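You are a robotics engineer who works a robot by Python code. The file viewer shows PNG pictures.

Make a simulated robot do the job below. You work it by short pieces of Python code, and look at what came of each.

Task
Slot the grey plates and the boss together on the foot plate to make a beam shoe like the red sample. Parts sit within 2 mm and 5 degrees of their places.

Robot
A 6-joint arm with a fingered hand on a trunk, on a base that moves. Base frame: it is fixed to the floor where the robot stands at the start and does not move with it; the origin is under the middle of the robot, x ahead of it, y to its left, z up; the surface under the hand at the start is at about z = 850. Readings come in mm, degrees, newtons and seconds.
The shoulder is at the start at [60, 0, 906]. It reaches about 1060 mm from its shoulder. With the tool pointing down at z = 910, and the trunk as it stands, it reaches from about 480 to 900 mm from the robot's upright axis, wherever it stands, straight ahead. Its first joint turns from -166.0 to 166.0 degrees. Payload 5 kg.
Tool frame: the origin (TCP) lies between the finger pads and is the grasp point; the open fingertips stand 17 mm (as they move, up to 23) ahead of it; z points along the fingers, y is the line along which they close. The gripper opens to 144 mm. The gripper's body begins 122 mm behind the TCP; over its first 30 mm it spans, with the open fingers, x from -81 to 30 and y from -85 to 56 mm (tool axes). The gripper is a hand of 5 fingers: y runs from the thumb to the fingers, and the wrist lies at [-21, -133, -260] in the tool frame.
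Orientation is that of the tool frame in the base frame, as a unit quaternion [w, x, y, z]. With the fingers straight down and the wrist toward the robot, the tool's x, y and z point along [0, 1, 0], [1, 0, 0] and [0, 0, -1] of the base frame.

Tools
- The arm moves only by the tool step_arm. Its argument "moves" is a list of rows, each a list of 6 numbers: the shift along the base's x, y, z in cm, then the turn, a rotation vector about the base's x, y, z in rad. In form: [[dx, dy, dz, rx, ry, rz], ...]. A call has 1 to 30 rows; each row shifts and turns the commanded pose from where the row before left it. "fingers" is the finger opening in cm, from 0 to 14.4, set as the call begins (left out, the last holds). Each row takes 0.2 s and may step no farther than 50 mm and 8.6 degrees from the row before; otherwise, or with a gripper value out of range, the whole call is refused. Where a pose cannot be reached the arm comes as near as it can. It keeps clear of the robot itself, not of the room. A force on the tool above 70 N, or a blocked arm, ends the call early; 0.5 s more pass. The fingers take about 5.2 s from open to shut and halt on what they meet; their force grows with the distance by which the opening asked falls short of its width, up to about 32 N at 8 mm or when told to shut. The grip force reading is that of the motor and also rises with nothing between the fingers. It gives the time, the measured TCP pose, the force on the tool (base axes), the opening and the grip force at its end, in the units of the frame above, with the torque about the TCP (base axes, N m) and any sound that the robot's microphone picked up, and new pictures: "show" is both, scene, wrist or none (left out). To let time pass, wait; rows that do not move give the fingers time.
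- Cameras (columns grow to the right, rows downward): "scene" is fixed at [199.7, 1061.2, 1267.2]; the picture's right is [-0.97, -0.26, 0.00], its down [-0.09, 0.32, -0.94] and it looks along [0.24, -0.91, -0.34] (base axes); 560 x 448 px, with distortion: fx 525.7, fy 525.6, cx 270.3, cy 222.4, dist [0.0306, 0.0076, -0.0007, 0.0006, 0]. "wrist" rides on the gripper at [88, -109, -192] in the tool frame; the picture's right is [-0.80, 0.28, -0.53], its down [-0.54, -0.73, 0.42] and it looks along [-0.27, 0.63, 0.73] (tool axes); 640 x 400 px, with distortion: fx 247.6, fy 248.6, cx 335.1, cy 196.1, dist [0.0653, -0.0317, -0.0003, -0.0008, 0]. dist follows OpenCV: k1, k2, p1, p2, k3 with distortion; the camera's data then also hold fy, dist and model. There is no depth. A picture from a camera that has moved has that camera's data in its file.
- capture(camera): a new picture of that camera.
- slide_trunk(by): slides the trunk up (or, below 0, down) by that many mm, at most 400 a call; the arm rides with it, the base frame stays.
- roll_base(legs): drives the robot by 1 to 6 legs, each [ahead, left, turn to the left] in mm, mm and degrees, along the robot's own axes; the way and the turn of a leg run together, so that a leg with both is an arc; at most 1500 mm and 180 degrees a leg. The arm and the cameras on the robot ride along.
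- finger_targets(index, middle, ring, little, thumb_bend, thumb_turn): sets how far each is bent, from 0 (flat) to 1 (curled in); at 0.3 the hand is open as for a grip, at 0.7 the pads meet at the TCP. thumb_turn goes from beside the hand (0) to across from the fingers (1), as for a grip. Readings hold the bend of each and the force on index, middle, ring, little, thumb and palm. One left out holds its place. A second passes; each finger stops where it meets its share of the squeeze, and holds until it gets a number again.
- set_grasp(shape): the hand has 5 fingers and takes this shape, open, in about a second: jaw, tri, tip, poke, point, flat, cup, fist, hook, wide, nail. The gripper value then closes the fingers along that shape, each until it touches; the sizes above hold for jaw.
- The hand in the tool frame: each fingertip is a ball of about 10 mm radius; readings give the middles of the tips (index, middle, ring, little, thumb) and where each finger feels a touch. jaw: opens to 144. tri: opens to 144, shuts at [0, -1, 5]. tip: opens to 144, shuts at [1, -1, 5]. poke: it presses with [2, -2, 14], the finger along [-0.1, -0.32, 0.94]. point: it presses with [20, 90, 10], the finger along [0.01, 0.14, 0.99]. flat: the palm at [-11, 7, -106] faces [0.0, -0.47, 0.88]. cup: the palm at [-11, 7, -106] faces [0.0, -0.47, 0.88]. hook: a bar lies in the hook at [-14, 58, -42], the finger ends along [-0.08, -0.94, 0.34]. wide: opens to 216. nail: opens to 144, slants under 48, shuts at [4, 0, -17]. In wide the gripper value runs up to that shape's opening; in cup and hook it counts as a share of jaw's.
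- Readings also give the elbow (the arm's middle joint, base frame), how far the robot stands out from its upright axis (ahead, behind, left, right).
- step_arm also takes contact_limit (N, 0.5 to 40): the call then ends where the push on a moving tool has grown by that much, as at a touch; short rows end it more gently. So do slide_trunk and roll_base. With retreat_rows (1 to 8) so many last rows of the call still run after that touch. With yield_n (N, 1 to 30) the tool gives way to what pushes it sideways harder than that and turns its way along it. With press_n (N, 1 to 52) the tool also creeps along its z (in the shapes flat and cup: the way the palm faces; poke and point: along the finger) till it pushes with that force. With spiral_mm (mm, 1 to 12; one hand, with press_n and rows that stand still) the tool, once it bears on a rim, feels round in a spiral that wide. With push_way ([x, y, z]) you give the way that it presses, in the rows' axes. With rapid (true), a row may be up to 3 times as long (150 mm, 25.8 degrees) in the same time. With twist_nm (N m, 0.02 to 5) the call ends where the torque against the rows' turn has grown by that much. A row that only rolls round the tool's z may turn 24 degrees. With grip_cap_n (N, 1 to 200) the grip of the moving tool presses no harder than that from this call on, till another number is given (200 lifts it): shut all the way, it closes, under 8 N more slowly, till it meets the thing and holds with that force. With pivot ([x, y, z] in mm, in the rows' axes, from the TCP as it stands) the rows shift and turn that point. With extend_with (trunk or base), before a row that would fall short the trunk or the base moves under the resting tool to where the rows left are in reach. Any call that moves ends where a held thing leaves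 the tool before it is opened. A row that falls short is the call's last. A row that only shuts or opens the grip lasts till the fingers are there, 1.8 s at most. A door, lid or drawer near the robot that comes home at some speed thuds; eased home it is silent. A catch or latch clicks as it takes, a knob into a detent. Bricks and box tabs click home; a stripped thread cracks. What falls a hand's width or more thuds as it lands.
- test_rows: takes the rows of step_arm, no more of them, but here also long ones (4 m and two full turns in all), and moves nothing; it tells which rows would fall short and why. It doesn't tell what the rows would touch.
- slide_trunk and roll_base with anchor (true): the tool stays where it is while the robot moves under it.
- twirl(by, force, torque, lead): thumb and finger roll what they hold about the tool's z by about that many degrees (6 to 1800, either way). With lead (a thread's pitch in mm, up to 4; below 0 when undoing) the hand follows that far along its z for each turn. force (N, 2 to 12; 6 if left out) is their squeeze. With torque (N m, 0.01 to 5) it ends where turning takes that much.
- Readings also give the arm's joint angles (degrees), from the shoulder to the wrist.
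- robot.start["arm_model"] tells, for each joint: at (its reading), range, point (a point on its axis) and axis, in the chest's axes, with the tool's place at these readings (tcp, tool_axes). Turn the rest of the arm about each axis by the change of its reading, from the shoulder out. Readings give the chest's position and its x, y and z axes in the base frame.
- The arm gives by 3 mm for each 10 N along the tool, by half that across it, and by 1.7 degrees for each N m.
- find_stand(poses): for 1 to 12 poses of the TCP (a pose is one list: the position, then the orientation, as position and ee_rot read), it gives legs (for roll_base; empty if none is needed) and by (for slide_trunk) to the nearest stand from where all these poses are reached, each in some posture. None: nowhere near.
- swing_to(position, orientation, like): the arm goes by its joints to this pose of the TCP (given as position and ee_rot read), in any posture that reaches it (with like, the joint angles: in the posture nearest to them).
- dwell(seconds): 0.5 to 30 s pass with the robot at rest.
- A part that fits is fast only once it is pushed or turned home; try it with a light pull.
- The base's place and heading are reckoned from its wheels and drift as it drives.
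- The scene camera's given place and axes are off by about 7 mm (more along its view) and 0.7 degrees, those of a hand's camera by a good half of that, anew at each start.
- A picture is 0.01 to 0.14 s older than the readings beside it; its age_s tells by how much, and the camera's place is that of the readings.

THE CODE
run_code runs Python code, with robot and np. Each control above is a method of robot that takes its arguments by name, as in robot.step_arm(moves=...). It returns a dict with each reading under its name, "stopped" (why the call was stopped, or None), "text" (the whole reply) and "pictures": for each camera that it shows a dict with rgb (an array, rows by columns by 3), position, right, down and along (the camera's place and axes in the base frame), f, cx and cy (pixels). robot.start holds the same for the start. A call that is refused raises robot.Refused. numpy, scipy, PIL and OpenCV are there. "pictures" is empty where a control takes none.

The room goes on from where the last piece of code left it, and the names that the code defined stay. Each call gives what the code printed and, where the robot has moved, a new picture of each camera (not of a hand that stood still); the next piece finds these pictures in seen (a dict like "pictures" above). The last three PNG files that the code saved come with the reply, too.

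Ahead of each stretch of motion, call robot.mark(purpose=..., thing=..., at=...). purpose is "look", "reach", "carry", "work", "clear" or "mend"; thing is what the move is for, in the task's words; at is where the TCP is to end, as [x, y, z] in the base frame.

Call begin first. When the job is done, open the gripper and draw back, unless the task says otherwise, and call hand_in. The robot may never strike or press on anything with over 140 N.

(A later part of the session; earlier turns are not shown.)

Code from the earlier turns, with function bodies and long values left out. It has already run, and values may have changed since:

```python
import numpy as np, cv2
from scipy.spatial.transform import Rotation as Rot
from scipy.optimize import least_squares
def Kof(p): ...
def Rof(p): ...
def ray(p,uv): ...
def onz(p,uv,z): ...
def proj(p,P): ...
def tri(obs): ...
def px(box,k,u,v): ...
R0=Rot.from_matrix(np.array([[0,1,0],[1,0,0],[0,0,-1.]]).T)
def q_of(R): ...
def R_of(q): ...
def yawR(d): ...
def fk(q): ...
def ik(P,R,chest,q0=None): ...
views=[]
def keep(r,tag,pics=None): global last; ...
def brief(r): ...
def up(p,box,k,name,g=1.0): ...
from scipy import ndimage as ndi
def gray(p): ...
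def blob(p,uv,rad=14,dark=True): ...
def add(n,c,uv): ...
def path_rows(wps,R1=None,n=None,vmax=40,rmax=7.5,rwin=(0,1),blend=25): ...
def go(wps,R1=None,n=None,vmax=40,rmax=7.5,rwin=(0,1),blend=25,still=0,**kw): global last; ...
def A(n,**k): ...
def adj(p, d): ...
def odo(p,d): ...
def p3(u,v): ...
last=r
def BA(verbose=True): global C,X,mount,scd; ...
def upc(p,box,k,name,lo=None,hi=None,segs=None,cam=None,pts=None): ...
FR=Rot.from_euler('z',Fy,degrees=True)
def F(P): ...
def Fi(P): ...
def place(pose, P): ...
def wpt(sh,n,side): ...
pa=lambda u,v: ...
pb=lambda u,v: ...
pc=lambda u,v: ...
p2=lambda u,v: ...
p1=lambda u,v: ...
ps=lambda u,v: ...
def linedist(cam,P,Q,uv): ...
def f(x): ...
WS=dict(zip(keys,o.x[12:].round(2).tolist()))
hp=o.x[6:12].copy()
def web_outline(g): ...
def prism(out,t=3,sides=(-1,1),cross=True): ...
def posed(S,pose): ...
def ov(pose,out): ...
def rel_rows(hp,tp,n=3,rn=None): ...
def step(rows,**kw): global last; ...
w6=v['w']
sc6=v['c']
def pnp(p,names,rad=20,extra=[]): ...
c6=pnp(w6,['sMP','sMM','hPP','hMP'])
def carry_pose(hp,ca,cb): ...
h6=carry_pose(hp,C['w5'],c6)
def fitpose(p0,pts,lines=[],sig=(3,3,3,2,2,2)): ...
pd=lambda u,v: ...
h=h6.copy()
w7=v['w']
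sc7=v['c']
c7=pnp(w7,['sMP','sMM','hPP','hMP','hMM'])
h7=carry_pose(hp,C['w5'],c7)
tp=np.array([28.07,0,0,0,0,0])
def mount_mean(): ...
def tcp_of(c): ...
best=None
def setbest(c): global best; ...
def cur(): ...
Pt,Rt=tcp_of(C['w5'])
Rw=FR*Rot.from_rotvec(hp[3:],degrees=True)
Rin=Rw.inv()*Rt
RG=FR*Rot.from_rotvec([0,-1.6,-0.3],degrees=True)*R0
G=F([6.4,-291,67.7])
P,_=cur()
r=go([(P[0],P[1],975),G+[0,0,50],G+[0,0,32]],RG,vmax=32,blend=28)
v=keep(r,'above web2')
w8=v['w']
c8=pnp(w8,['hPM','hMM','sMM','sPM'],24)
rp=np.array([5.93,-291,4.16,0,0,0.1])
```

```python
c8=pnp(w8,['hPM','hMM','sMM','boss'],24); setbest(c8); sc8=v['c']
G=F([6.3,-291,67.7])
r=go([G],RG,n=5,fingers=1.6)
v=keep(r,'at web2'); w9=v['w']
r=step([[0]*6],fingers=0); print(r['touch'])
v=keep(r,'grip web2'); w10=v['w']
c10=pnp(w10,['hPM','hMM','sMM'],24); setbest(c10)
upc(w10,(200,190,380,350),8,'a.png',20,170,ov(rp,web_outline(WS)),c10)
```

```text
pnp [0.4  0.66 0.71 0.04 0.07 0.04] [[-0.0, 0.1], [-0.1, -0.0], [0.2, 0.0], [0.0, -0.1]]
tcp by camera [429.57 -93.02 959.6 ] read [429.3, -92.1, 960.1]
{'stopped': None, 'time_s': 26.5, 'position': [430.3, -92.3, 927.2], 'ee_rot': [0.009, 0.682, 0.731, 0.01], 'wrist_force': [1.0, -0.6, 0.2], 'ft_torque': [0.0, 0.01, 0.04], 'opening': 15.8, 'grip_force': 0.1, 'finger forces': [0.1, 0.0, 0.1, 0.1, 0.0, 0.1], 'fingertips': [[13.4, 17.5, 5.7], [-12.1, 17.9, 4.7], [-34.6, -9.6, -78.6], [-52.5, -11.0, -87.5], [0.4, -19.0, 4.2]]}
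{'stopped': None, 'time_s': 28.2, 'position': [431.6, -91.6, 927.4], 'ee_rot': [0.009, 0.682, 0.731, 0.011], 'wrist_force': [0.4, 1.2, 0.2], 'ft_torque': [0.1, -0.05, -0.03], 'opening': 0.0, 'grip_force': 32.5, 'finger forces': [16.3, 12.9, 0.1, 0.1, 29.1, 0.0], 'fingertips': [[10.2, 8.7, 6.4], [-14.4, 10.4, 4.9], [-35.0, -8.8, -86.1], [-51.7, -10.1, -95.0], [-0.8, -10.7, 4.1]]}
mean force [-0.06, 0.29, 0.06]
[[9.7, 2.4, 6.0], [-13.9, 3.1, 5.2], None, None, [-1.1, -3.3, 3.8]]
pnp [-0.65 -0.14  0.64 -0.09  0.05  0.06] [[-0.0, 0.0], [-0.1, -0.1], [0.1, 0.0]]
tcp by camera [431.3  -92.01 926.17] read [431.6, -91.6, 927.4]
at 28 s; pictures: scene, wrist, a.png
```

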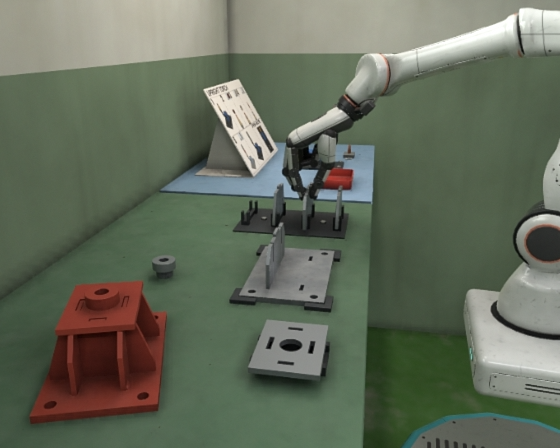

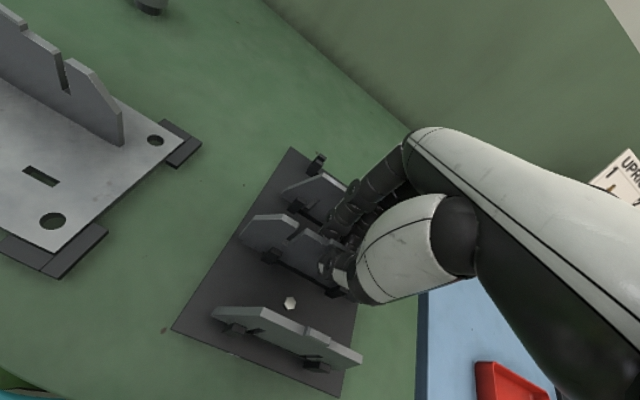

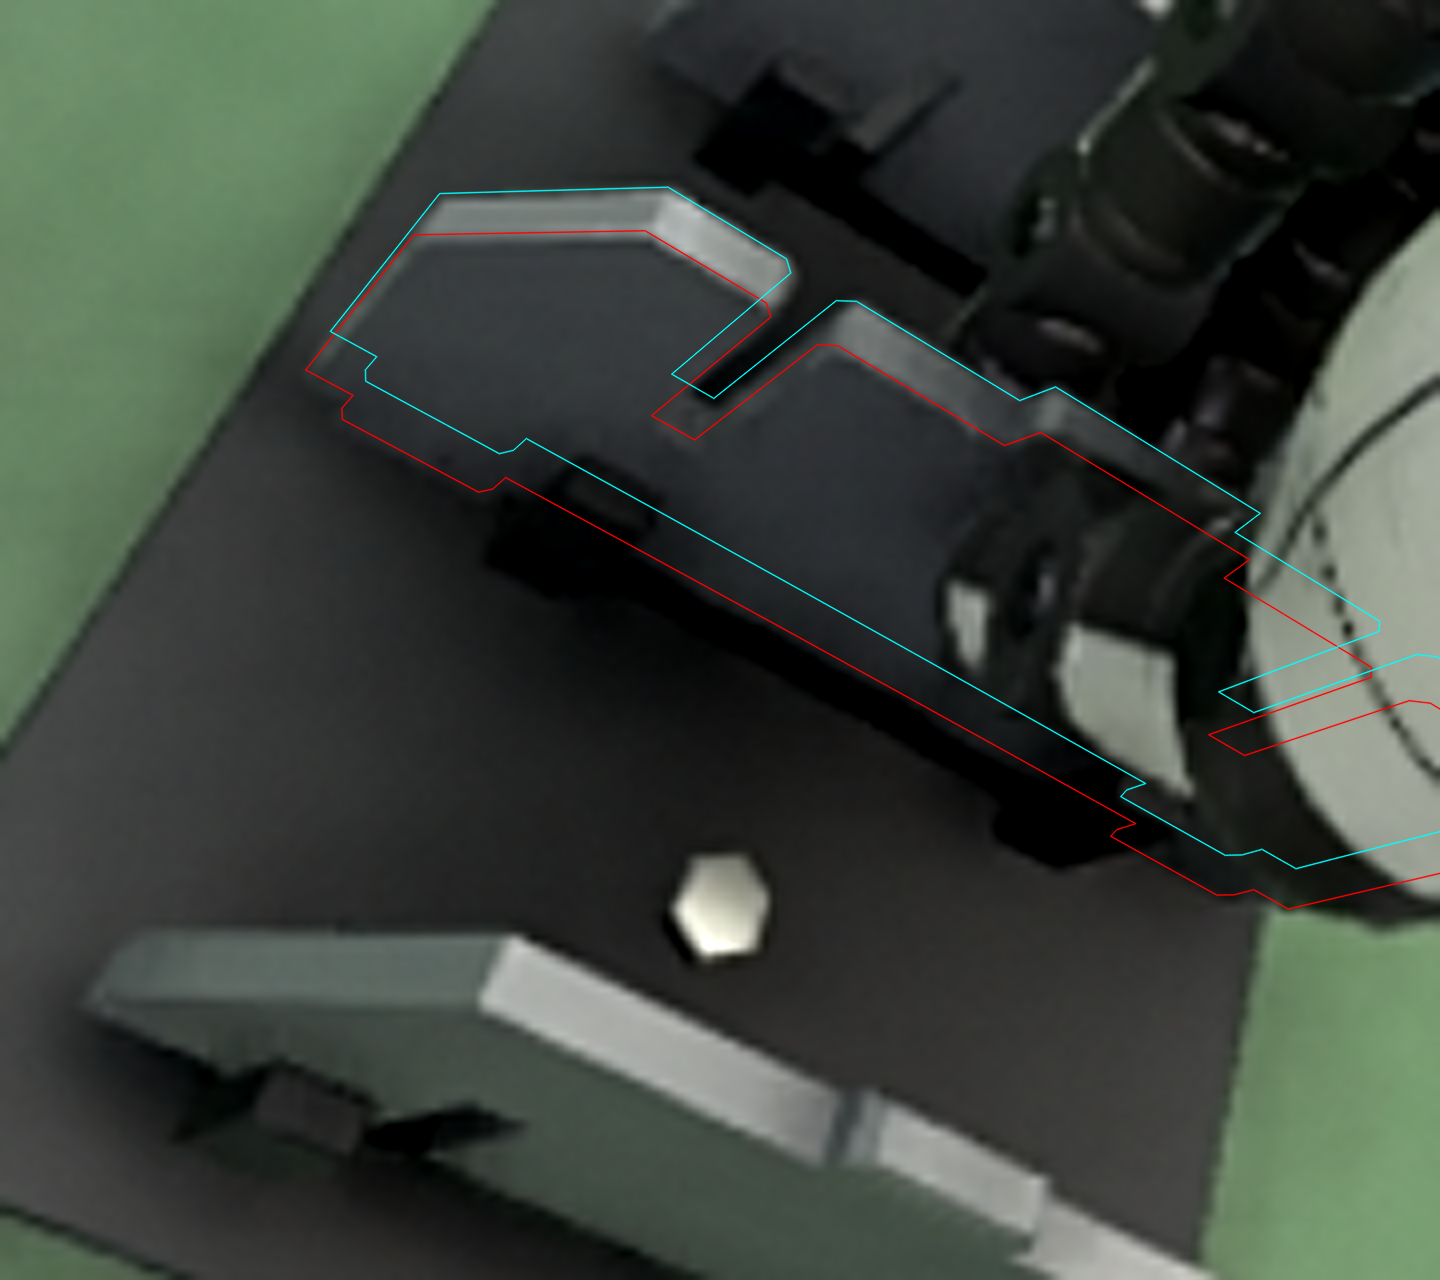

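```python
P,_=cur(); L=Fi(P); print(L)
robot.mark(purpose='carry',thing='grey plate (second long web) to the foot plate',at=F([-26.8,1.5,61.4]).tolist())
r=go([F(L+[0,0,58]),F([-24,-150,L[2]+58]),F([-26.8,1.5,L[2]+50]),F([-26.8,1.5,61.4+19])],RG,vmax=25,blend=24,still=2)
v=keep(r,'hover web2'); w11=v['w']; sc11=v['c']
c11=pnp(w11,['hPP','hMP','hMM','boss'],20); setbest(c11)
g=carry_pose(np.array([5.9,-292,4.2,0,0,0]),c10,c11); print(g)
upc(w11,(215,190,375,322),9,'a.png',20,150,ov(g,web_outline(WS)),c11)
upc(sc11,(280,210,330,300),14,'b.png',30,160)
upc(w11,(215,190,375,322),9,'c.png',20,150)
```

```text
[   7.52 -290.55   65.5 ]
{'stopped': None, 'time_s': 33.1, 'position': [373.8, 196.9, 943.0], 'ee_rot': [0.009, 0.682, 0.731, 0.01], 'wrist_force': [0.6, 0.5, -4.5], 'ft_torque': [0.0, -0.01, -0.06], 'opening': 0.0, 'grip_force': 32.8, 'finger forces': [17.9, 12.6, 0.0, 0.0, 30.5, 0.0], 'fingertips': [[12.6, 8.3, 5.5], [-11.3, 10.5, 5.2], [-36.1, -5.8, -93.2], [-51.4, -7.8, -100.7], [0.6, -12.0, 4.7]]}
pnp [-0.11 -0.51 -0.04 -0.08 -0.01  0.04] [[-0.1, 0.0], [0.1, -0.1], [0.0, 0.1], [-0.0, -0.0]]
tcp by camera [374.95 196.97 942.7 ] read [373.8, 196.9, 943.0]
[-28.23   0.27  20.69  -0.12   0.01  -0.  ]
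at 33 s; pictures: scene, wrist, a.png, b.png, c.png
```

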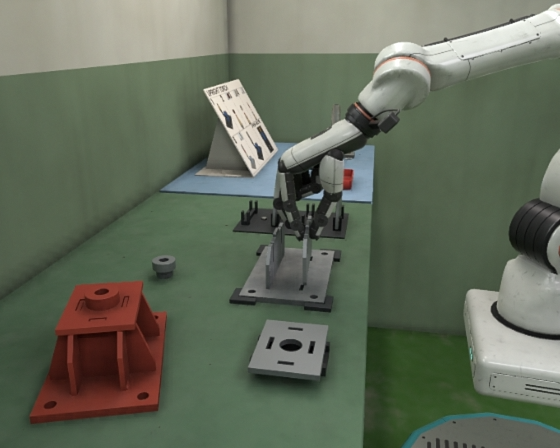

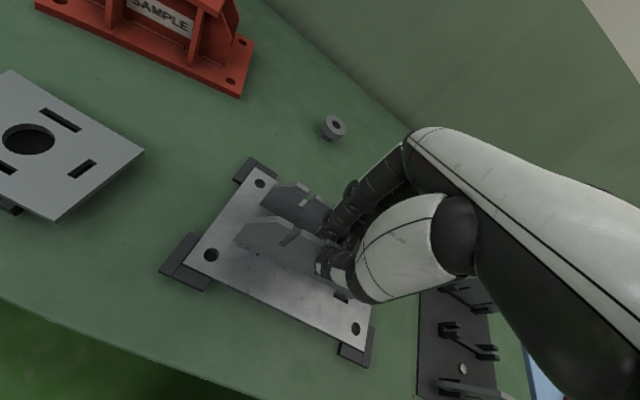

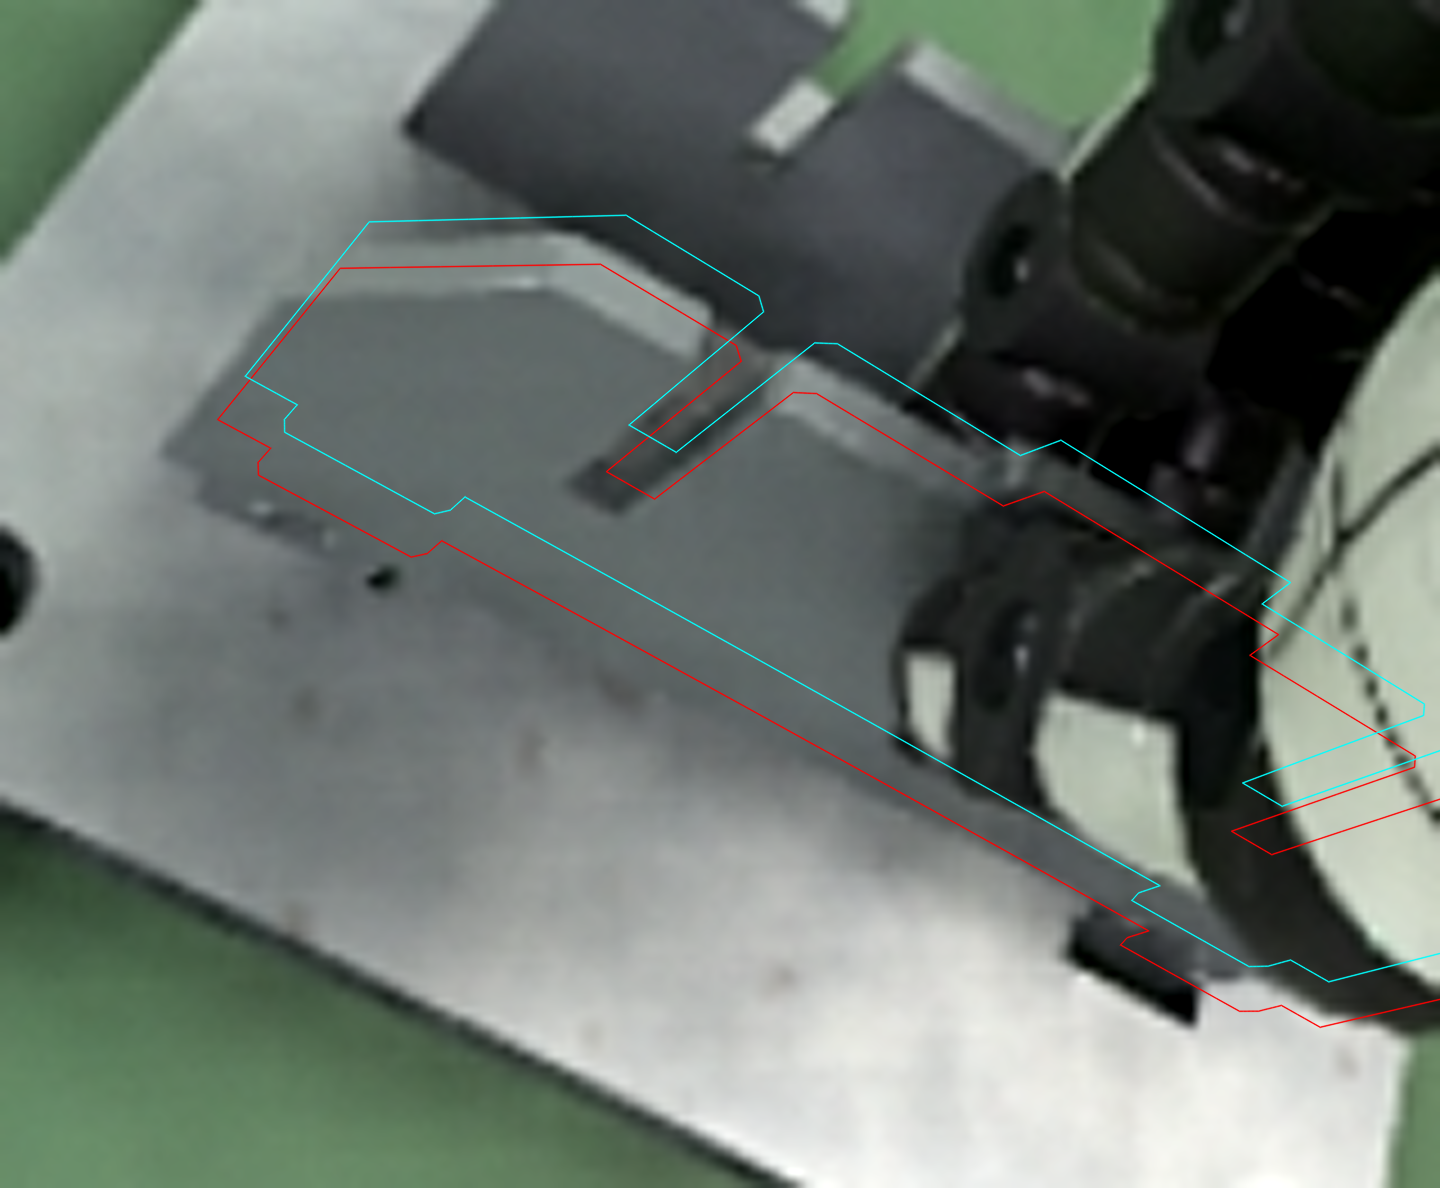

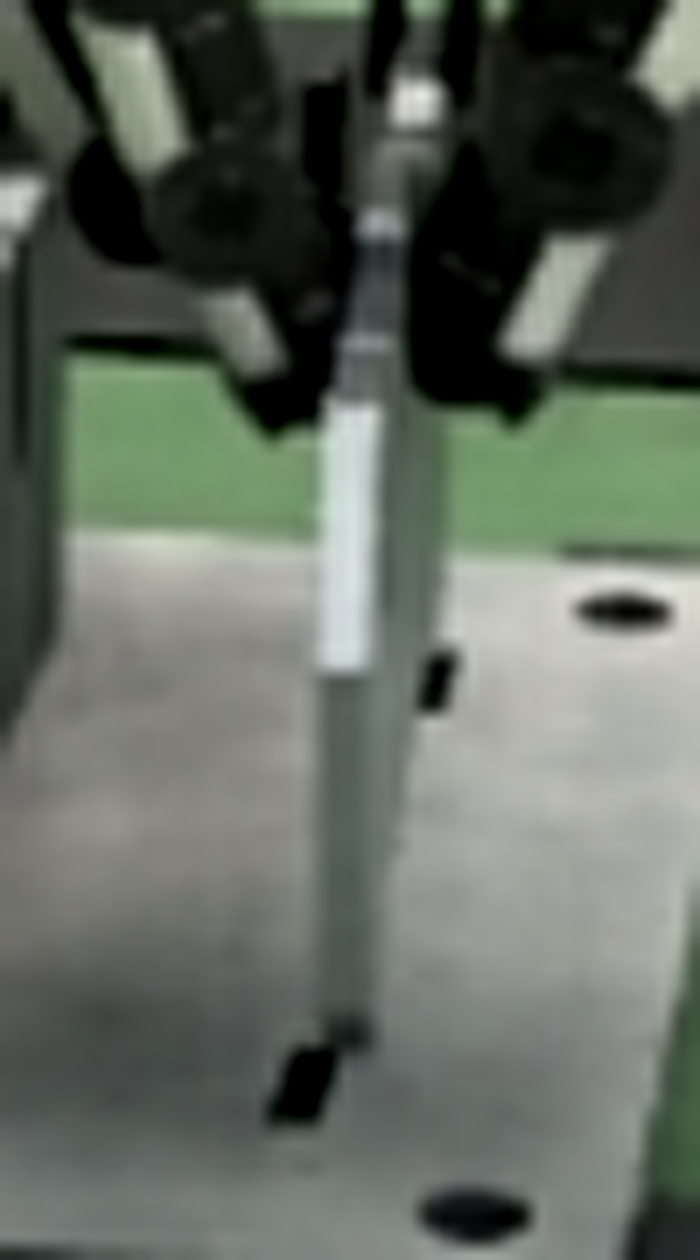

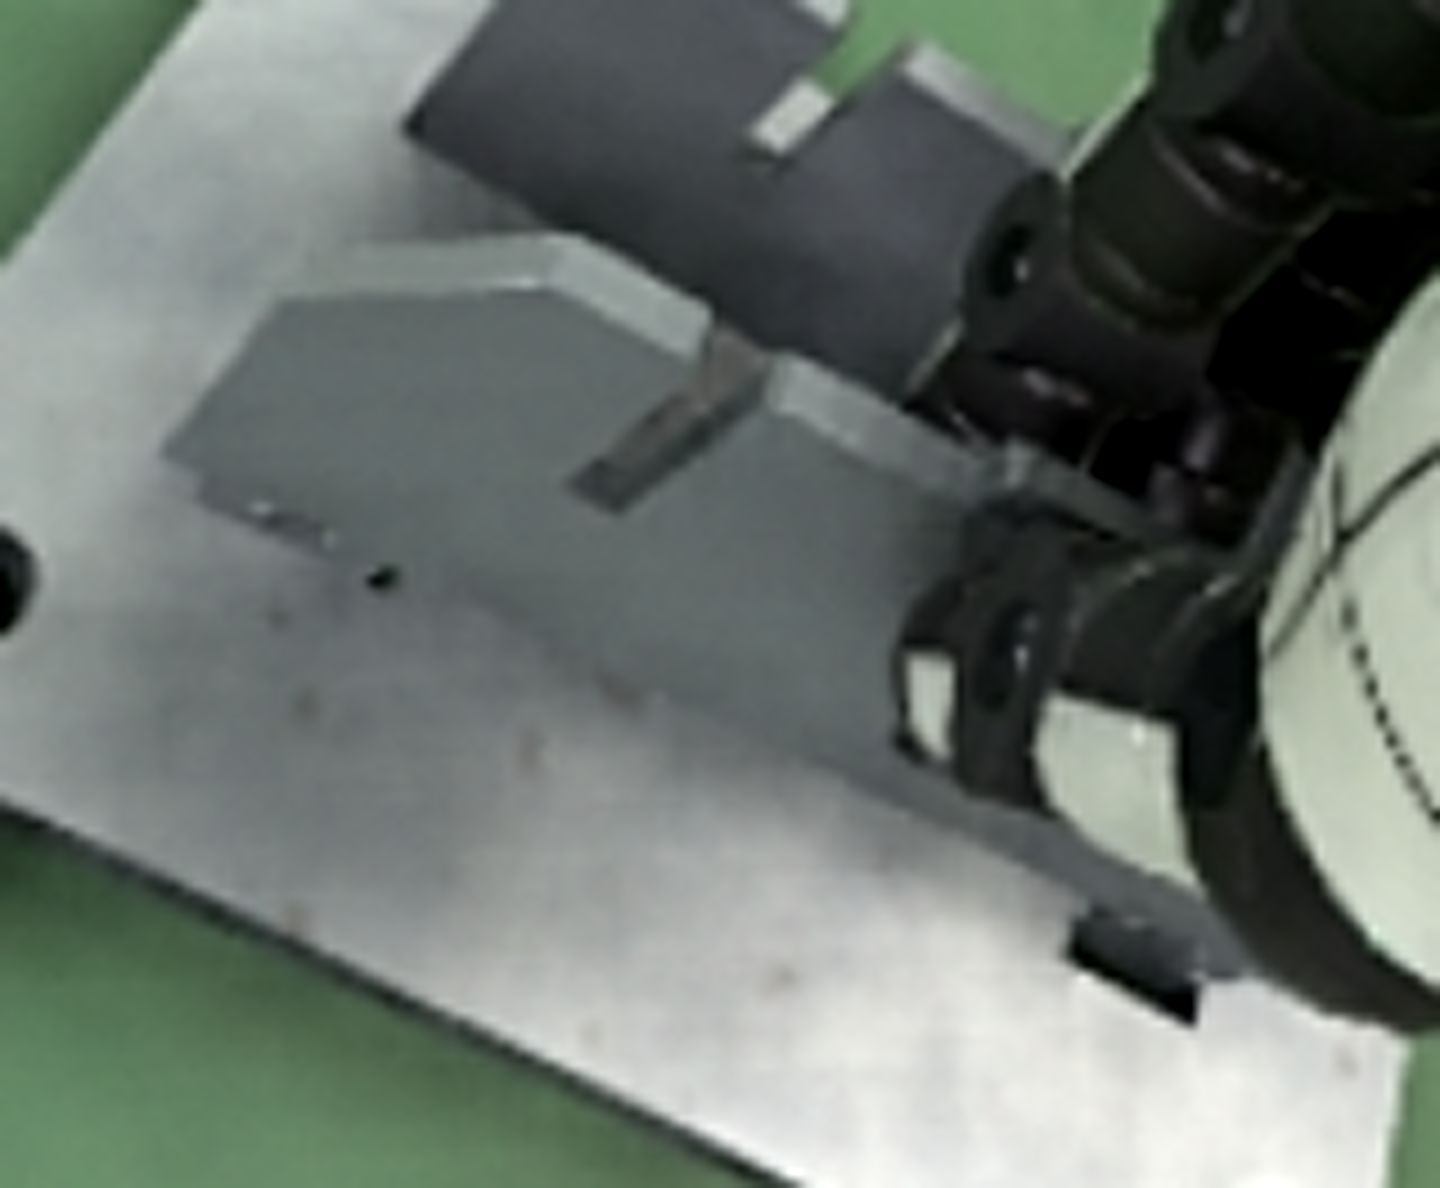

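```python
pa=lambda u,v:px((215,190),9,u,v); pc=lambda u,v:px((280,210),14,u,v); SC=C['sc']
W=lambda n,s:wpt(WS,n,s)
pts=[(c11,W('top',-1),pa(547,287),.4),(c11,W('top',1),pa(573,232),.4),(c11,W('knee',-1),pa(280,299),.4),(c11,W('bot',-1),pa(158,455),.4),
(c11,W('sbo',-1),pa(565,487),.4),(c11,W('sbi',-1),pa(619,517),.4),(c11,W('sto',-1),pa(689,358),.6),(c11,W('sti',-1),pa(777,409),.6),(c11,W('sti',1),pa(795,356),.6),
(SC,W('knee',0),pc(345,672),.25),(SC,W('top',0),pc(353,401),.25),(SC,W('bot',0),pc(345,1020),.4),(SC,W('tt',0),pc(380,217),.4),(SC,W('-top',0),pc(420,74),.3)]
lines=[(c11,W('bot',-1),W('-bot',-1),pa(*u),.4) for u in[(470,603),(850,777),(1000,846),(1060,873)]]
hp2=fitpose(g,pts,lines,sig=(5,5,5,3,3,5))
P,_=cur(); print(Rot.from_rotvec(hp2[3:],degrees=True).inv().apply(Fi(P)-hp2[:3]))
upc(w11,(215,170,375,322),9,'a.png',20,150,ov(hp2,web_outline(WS))+ov(np.array([28.07,0,0,0,0,0]),web_outline(WS)),c11)
upc(sc11,(260,210,330,300),14,'b.png',30,160,ov(hp2,web_outline(WS))+ov(np.array([28.07,0,0,0,0,0]),web_outline(WS)),SC)
```

```text
pose [-29.99   3.75  20.54  -0.05   0.85   3.58] sd [0.25 0.26 0.33 0.23 0.24 0.17] cost 8.4
[[0.3, -0.1], [0.0, 0.1], [-0.0, 0.3], [0.0, 0.2], [-0.2, 0.3], [-0.5, -0.3], [0.4, 0.2], [-0.0, -0.6], [0.0, -0.6], [-0.1, -0.2], [0.2, 0.5], [-0.3, -0.5], [0.2, 0.4], [-0.0, -0.2]]
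[ 2.24 -2.12 61.52]
at 33 s; pictures: a.png, b.png
```

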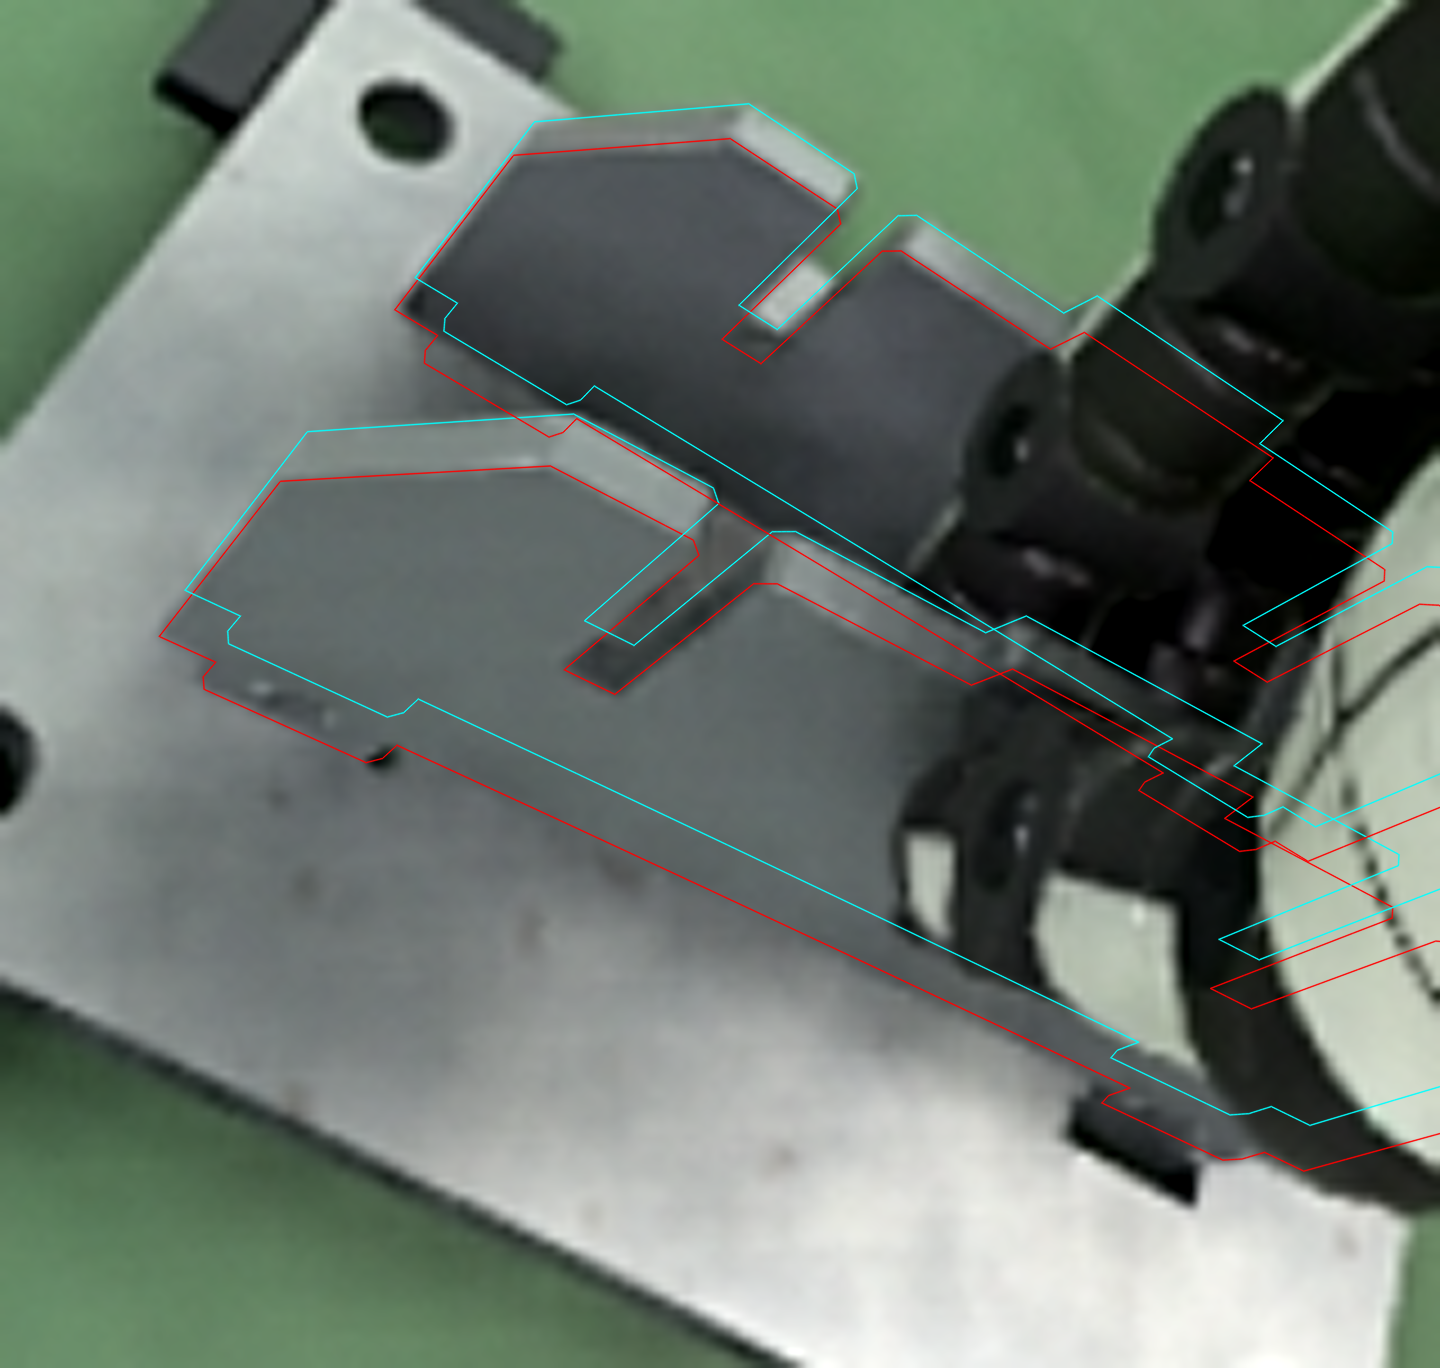

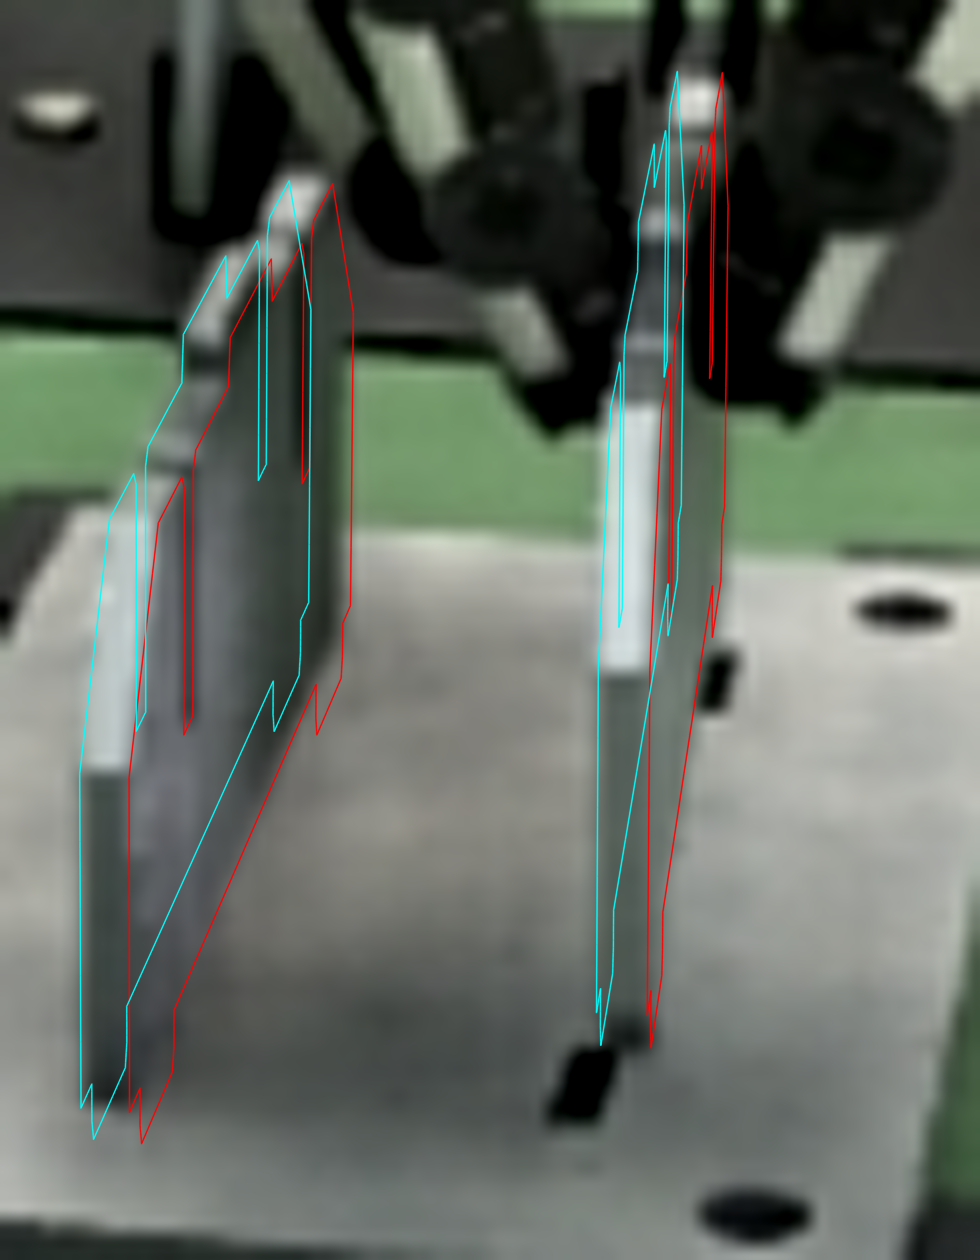

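```python
r=step(rel_rows(hp2,np.array([-28.03,-0.7,11,0,0,0]),4,4),contact_limit=5)
v=keep(r,'near web2'); w12=v['w']; sc12=v['c']
c12=pnp(w12,['hPP','hMP','hMM','boss'],20); setbest(c12)
g=carry_pose(hp2,c11,c12); print(g)
upc(w12,(215,190,375,322),9,'a.png',20,150,ov(g,web_outline(WS)),c12)
upc(sc12,(260,210,330,300),14,'b.png',30,160,ov(g,web_outline(WS)),SC)
```

```text
shift [ 1.27 -4.6  -9.5 ] turn [ 0.12 -0.85 -3.58]
{'stopped': None, 'time_s': 34.4, 'position': [376.0, 192.1, 933.4], 'ee_rot': [0.015, 0.704, 0.71, 0.015], 'wrist_force': [0.3, 0.2, -4.9], 'ft_torque': [-0.01, -0.01, -0.01], 'opening': 0.0, 'grip_force': 32.1, 'finger forces': [17.7, 12.9, 0.0, 0.0, 30.4, 0.0], 'fingertips': [[10.4, 8.1, 5.4], [-10.4, 9.2, 5.1], [-36.1, -5.8, -93.2], [-51.4, -7.8, -100.7], [1.2, -11.9, 4.2]]}
pnp [-0.32 -0.13 -0.09  0.07 -0.08 -0.05] [[-0.0, 0.1], [0.1, -0.1], [-0.0, 0.1], [-0.1, -0.1]]
tcp by camera [375.86 191.72 933.09] read [376.0, 192.1, 933.4]
[-28.49  -1.58  10.87  -0.16   0.02  -0.  ]
at 34 s; pictures: scene, wrist, a.png, b.png
```

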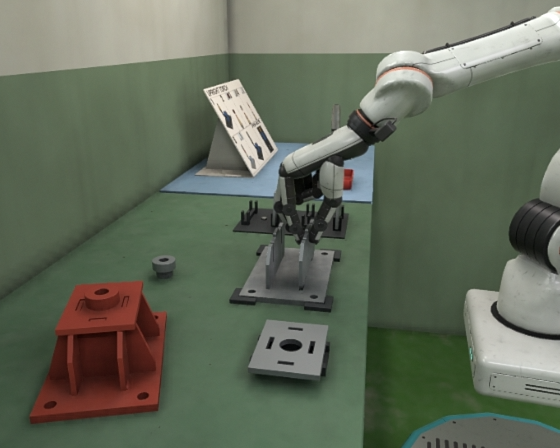

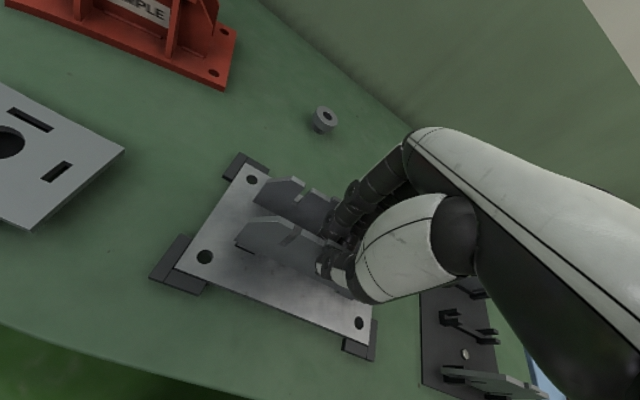

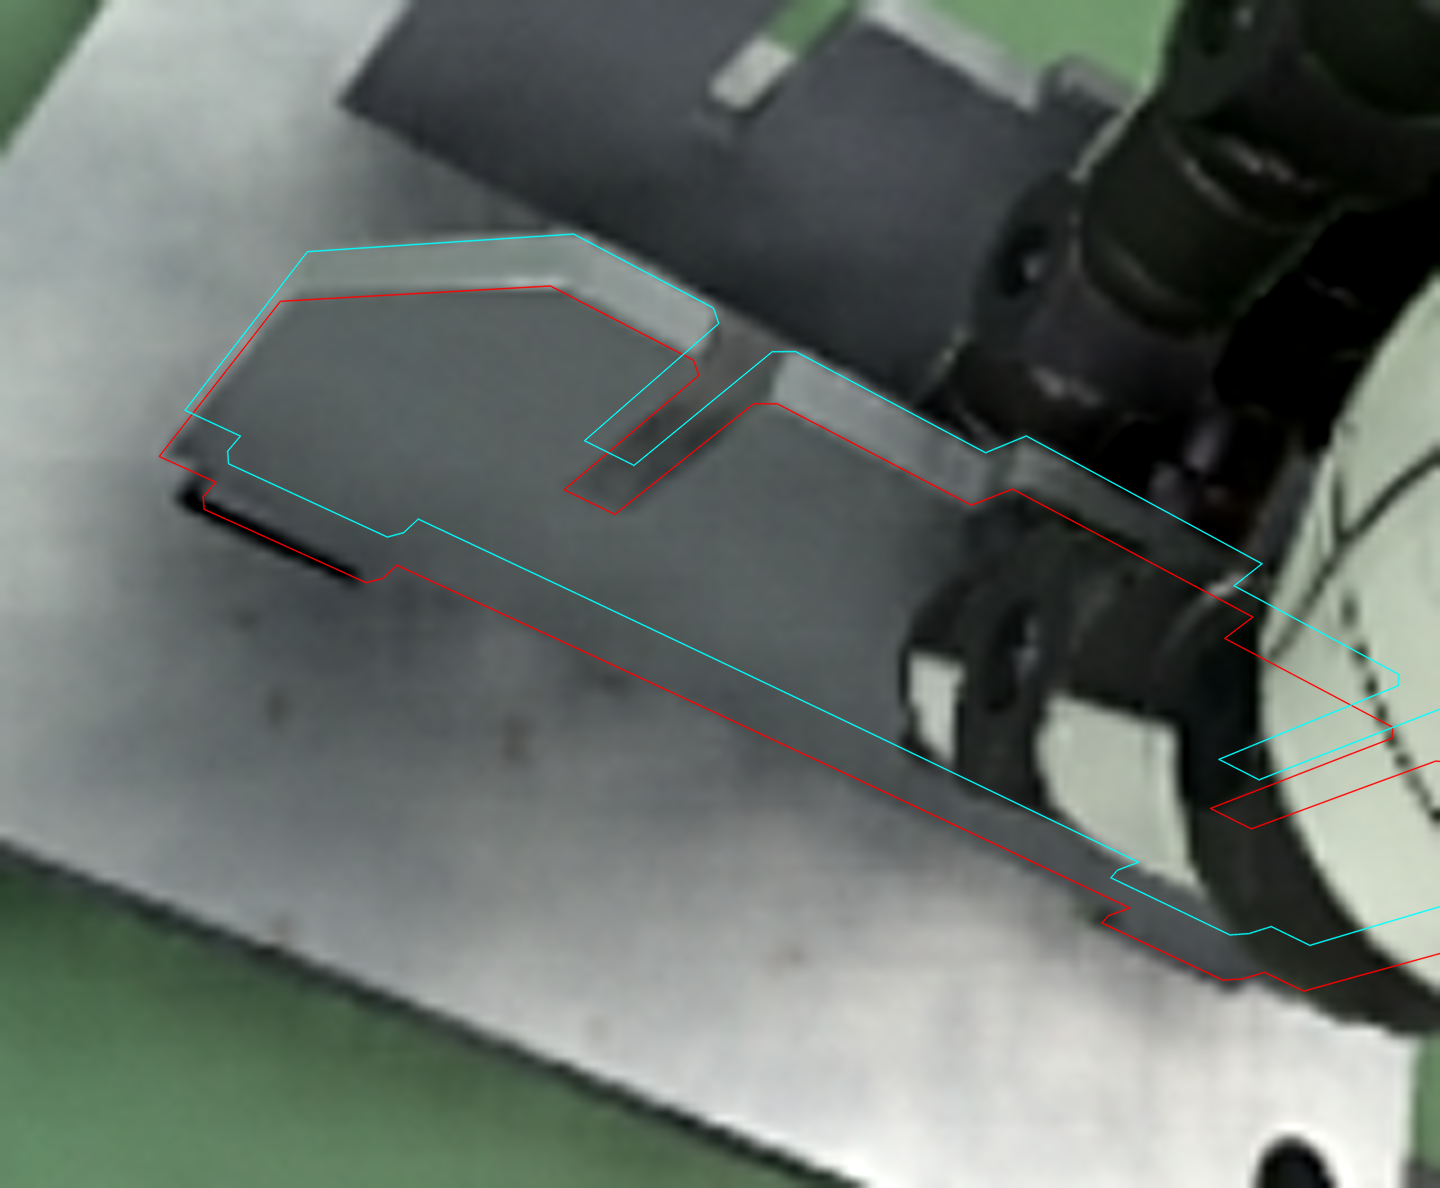

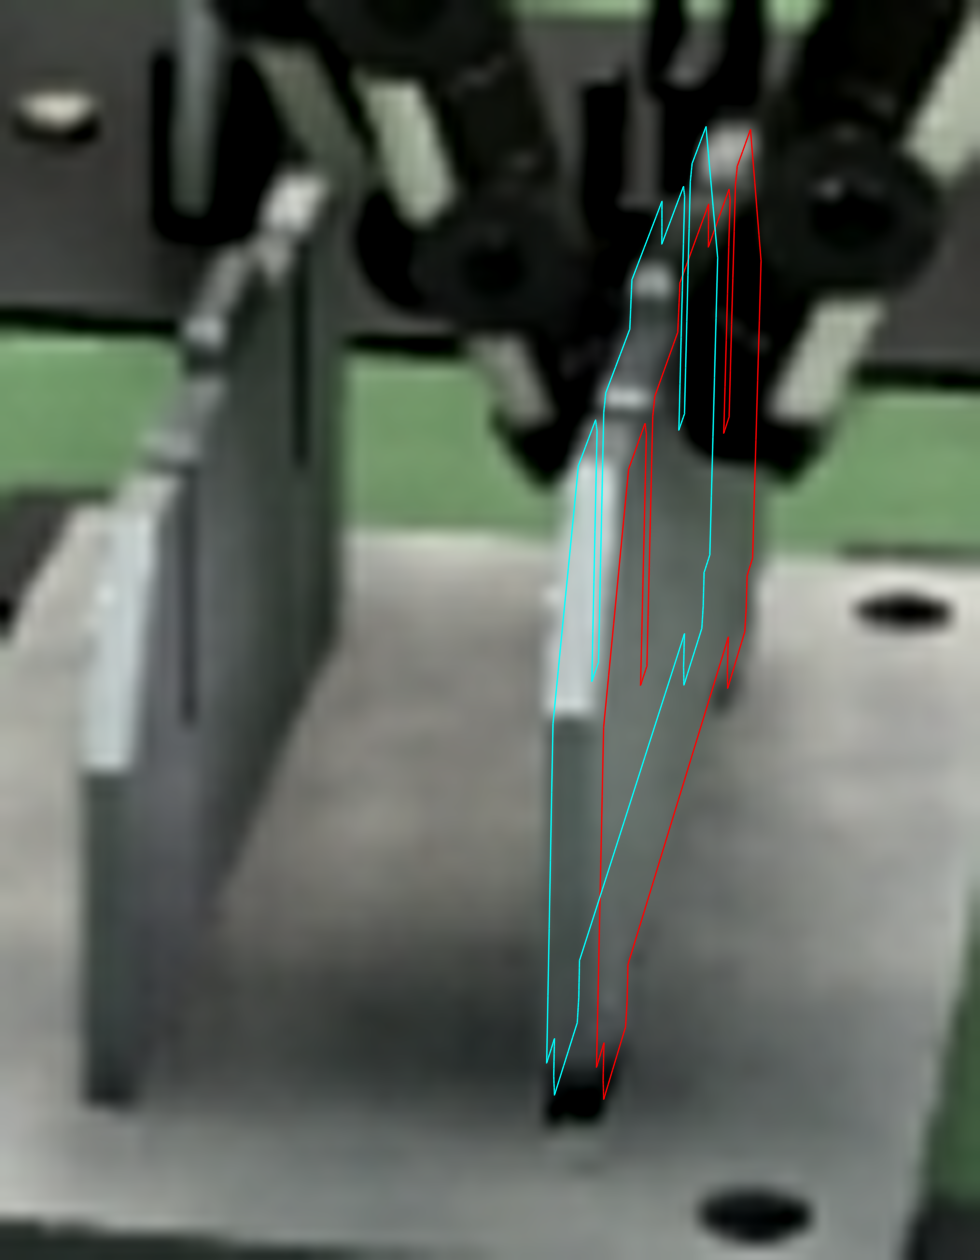

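```python
def edgefit(p0,E,sig=(1.5,1.5,1.5,1,1,1),rng=1.6,it=3,verbose=True):
    # E: list of (cam, img, P, Q, f0, f1, sigma) visible straight edges in the part frame
    x=np.array(p0,float); p0=np.array(p0,float)
    for _ in range(it):
        M=[]
        for c,im,P,Q,f0,f1,sg in E:
            A_,B_=P+(Q-P)*f0,P+(Q-P)*f1; uv=proj(c,place(x,[A_,B_])); Ln=np.linalg.norm(uv[1]-uv[0]); ns=max(1,int(round(Ln/7)))
            for j in range(ns):
                ts=np.linspace(j/ns,(j+1)/ns,9); PP=A_+np.outer(ts,B_-A_); U=proj(c,place(x,PP)); d=U[-1]-U[0]; nrm=np.array([-d[1],d[0]])/np.linalg.norm(d)
                ss=np.arange(-rng-1,rng+1.01,.1); G=U[:,None,:]+ss[None,:,None]*nrm
                prof=np.stack([ndi.map_coordinates(im['spl'][k],[G[...,1],G[...,0]],order=3,prefilter=False).mean(0) for k in range(3)],1)
                gr=np.linalg.norm(prof[10:]-prof[:-10],axis=1); s2=ss[5:-5]; k=np.argmax(np.where(abs(s2)<=rng,gr,0))
                if abs(s2[k])<rng-.05 and gr[k]>4: M.append((c,PP[4],U[4]+s2[k]*nrm,nrm,sg))
        def f(x): return np.r_[(x-p0)/sig,[(proj(c,place(x,P))[0]-u)@n/sg for c,P,u,n,sg in M]]
        o=least_squares(f,x,loss='soft_l1',f_scale=1.5); x=o.x
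    if verbose: print('edgefit',x,'sd',np.sqrt(np.diag(np.linalg.inv(o.jac.T@o.jac))),len(M),'rms',np.sqrt(np.mean(o.fun[6:]**2)).round(2))
    return x,M
def spl(p):
    if 'spl' not in p: p['spl']=[ndi.spline_filter(p['f32'][...,k]) for k in range(3)]
    return p
def webE(c,w,scp):
    w=spl(w);scp=spl(scp)
    return [(c,w,W('knee',-1),W('top',-1),.1,.9,.3),(c,w,W('knee',1),W('top',1),.3,.9,.3),(c,w,W('top',-1),W('sto',-1),.15,.85,.3),(c,w,W('top',1),W('sto',1),.15,.85,.3),
    (c,w,W('sti',-1),W('tf',-1),.15,.85,.3),(c,w,W('sti',1),W('tf',1),.15,.85,.3),(c,w,W('bot',-1),W('knee',-1),.1,.9,.4),(c,w,W('bot',-1),W('-bot',-1),.45,.78,.25),(c,w,W('sbi',-1),W('sti',-1)+[0,WS['ch'],0],.1,.8,.4),
    (SC,scp,W('knee',-1),W('top',-1),.1,.9,.25),(SC,scp,W('knee',1),W('top',1),.1,.9,.25),(SC,scp,W('knee',1),W('bot',1),.1,.6,.25),(SC,scp,W('knee',-1),W('knee',1),.25,.75,.2),(SC,scp,W('top',-1),W('top',1),.25,.75,.25),(SC,scp,W('-knee',-1),W('-bot',-1),.5,.95,.2)]
_=edgefit(hp2,webE(c11,w11,sc11))
g2,M=edgefit(g,webE(c12,w12,sc12))
_=edgefit(h7,webE(c7,w7,sc7))
_=edgefit(h6,webE(c6,w6,sc6))
upc(w12,(215,190,375,322),9,'a.png',20,150,pts=[m[2] for m in M if m[0] is c12])
upc(sc12,(260,210,330,300),14,'b.png',30,160,pts=[m[2] for m in M if m[0] is SC])
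```

```text
edgefit [-30.43   4.26  19.74   0.56   1.07   3.3 ] sd [0.2  0.26 0.41 0.32 0.21 0.16] 33 rms 0.56
edgefit [-29.1   -1.82  10.4    0.55   0.3   -0.99] sd [0.21 0.25 0.42 0.31 0.21 0.16] 34 rms 0.68
edgefit [28.93  0.31 -0.98  1.   -0.26  0.6 ] sd [0.23 0.25 0.42 0.31 0.21 0.17] 33 rms 0.62
edgefit [28.46  0.47 11.68  0.93  0.18  0.53] sd [0.25 0.3  0.5  0.37 0.22 0.2 ] 33 rms 0.78
at 34 s; pictures: a.png, b.png
```

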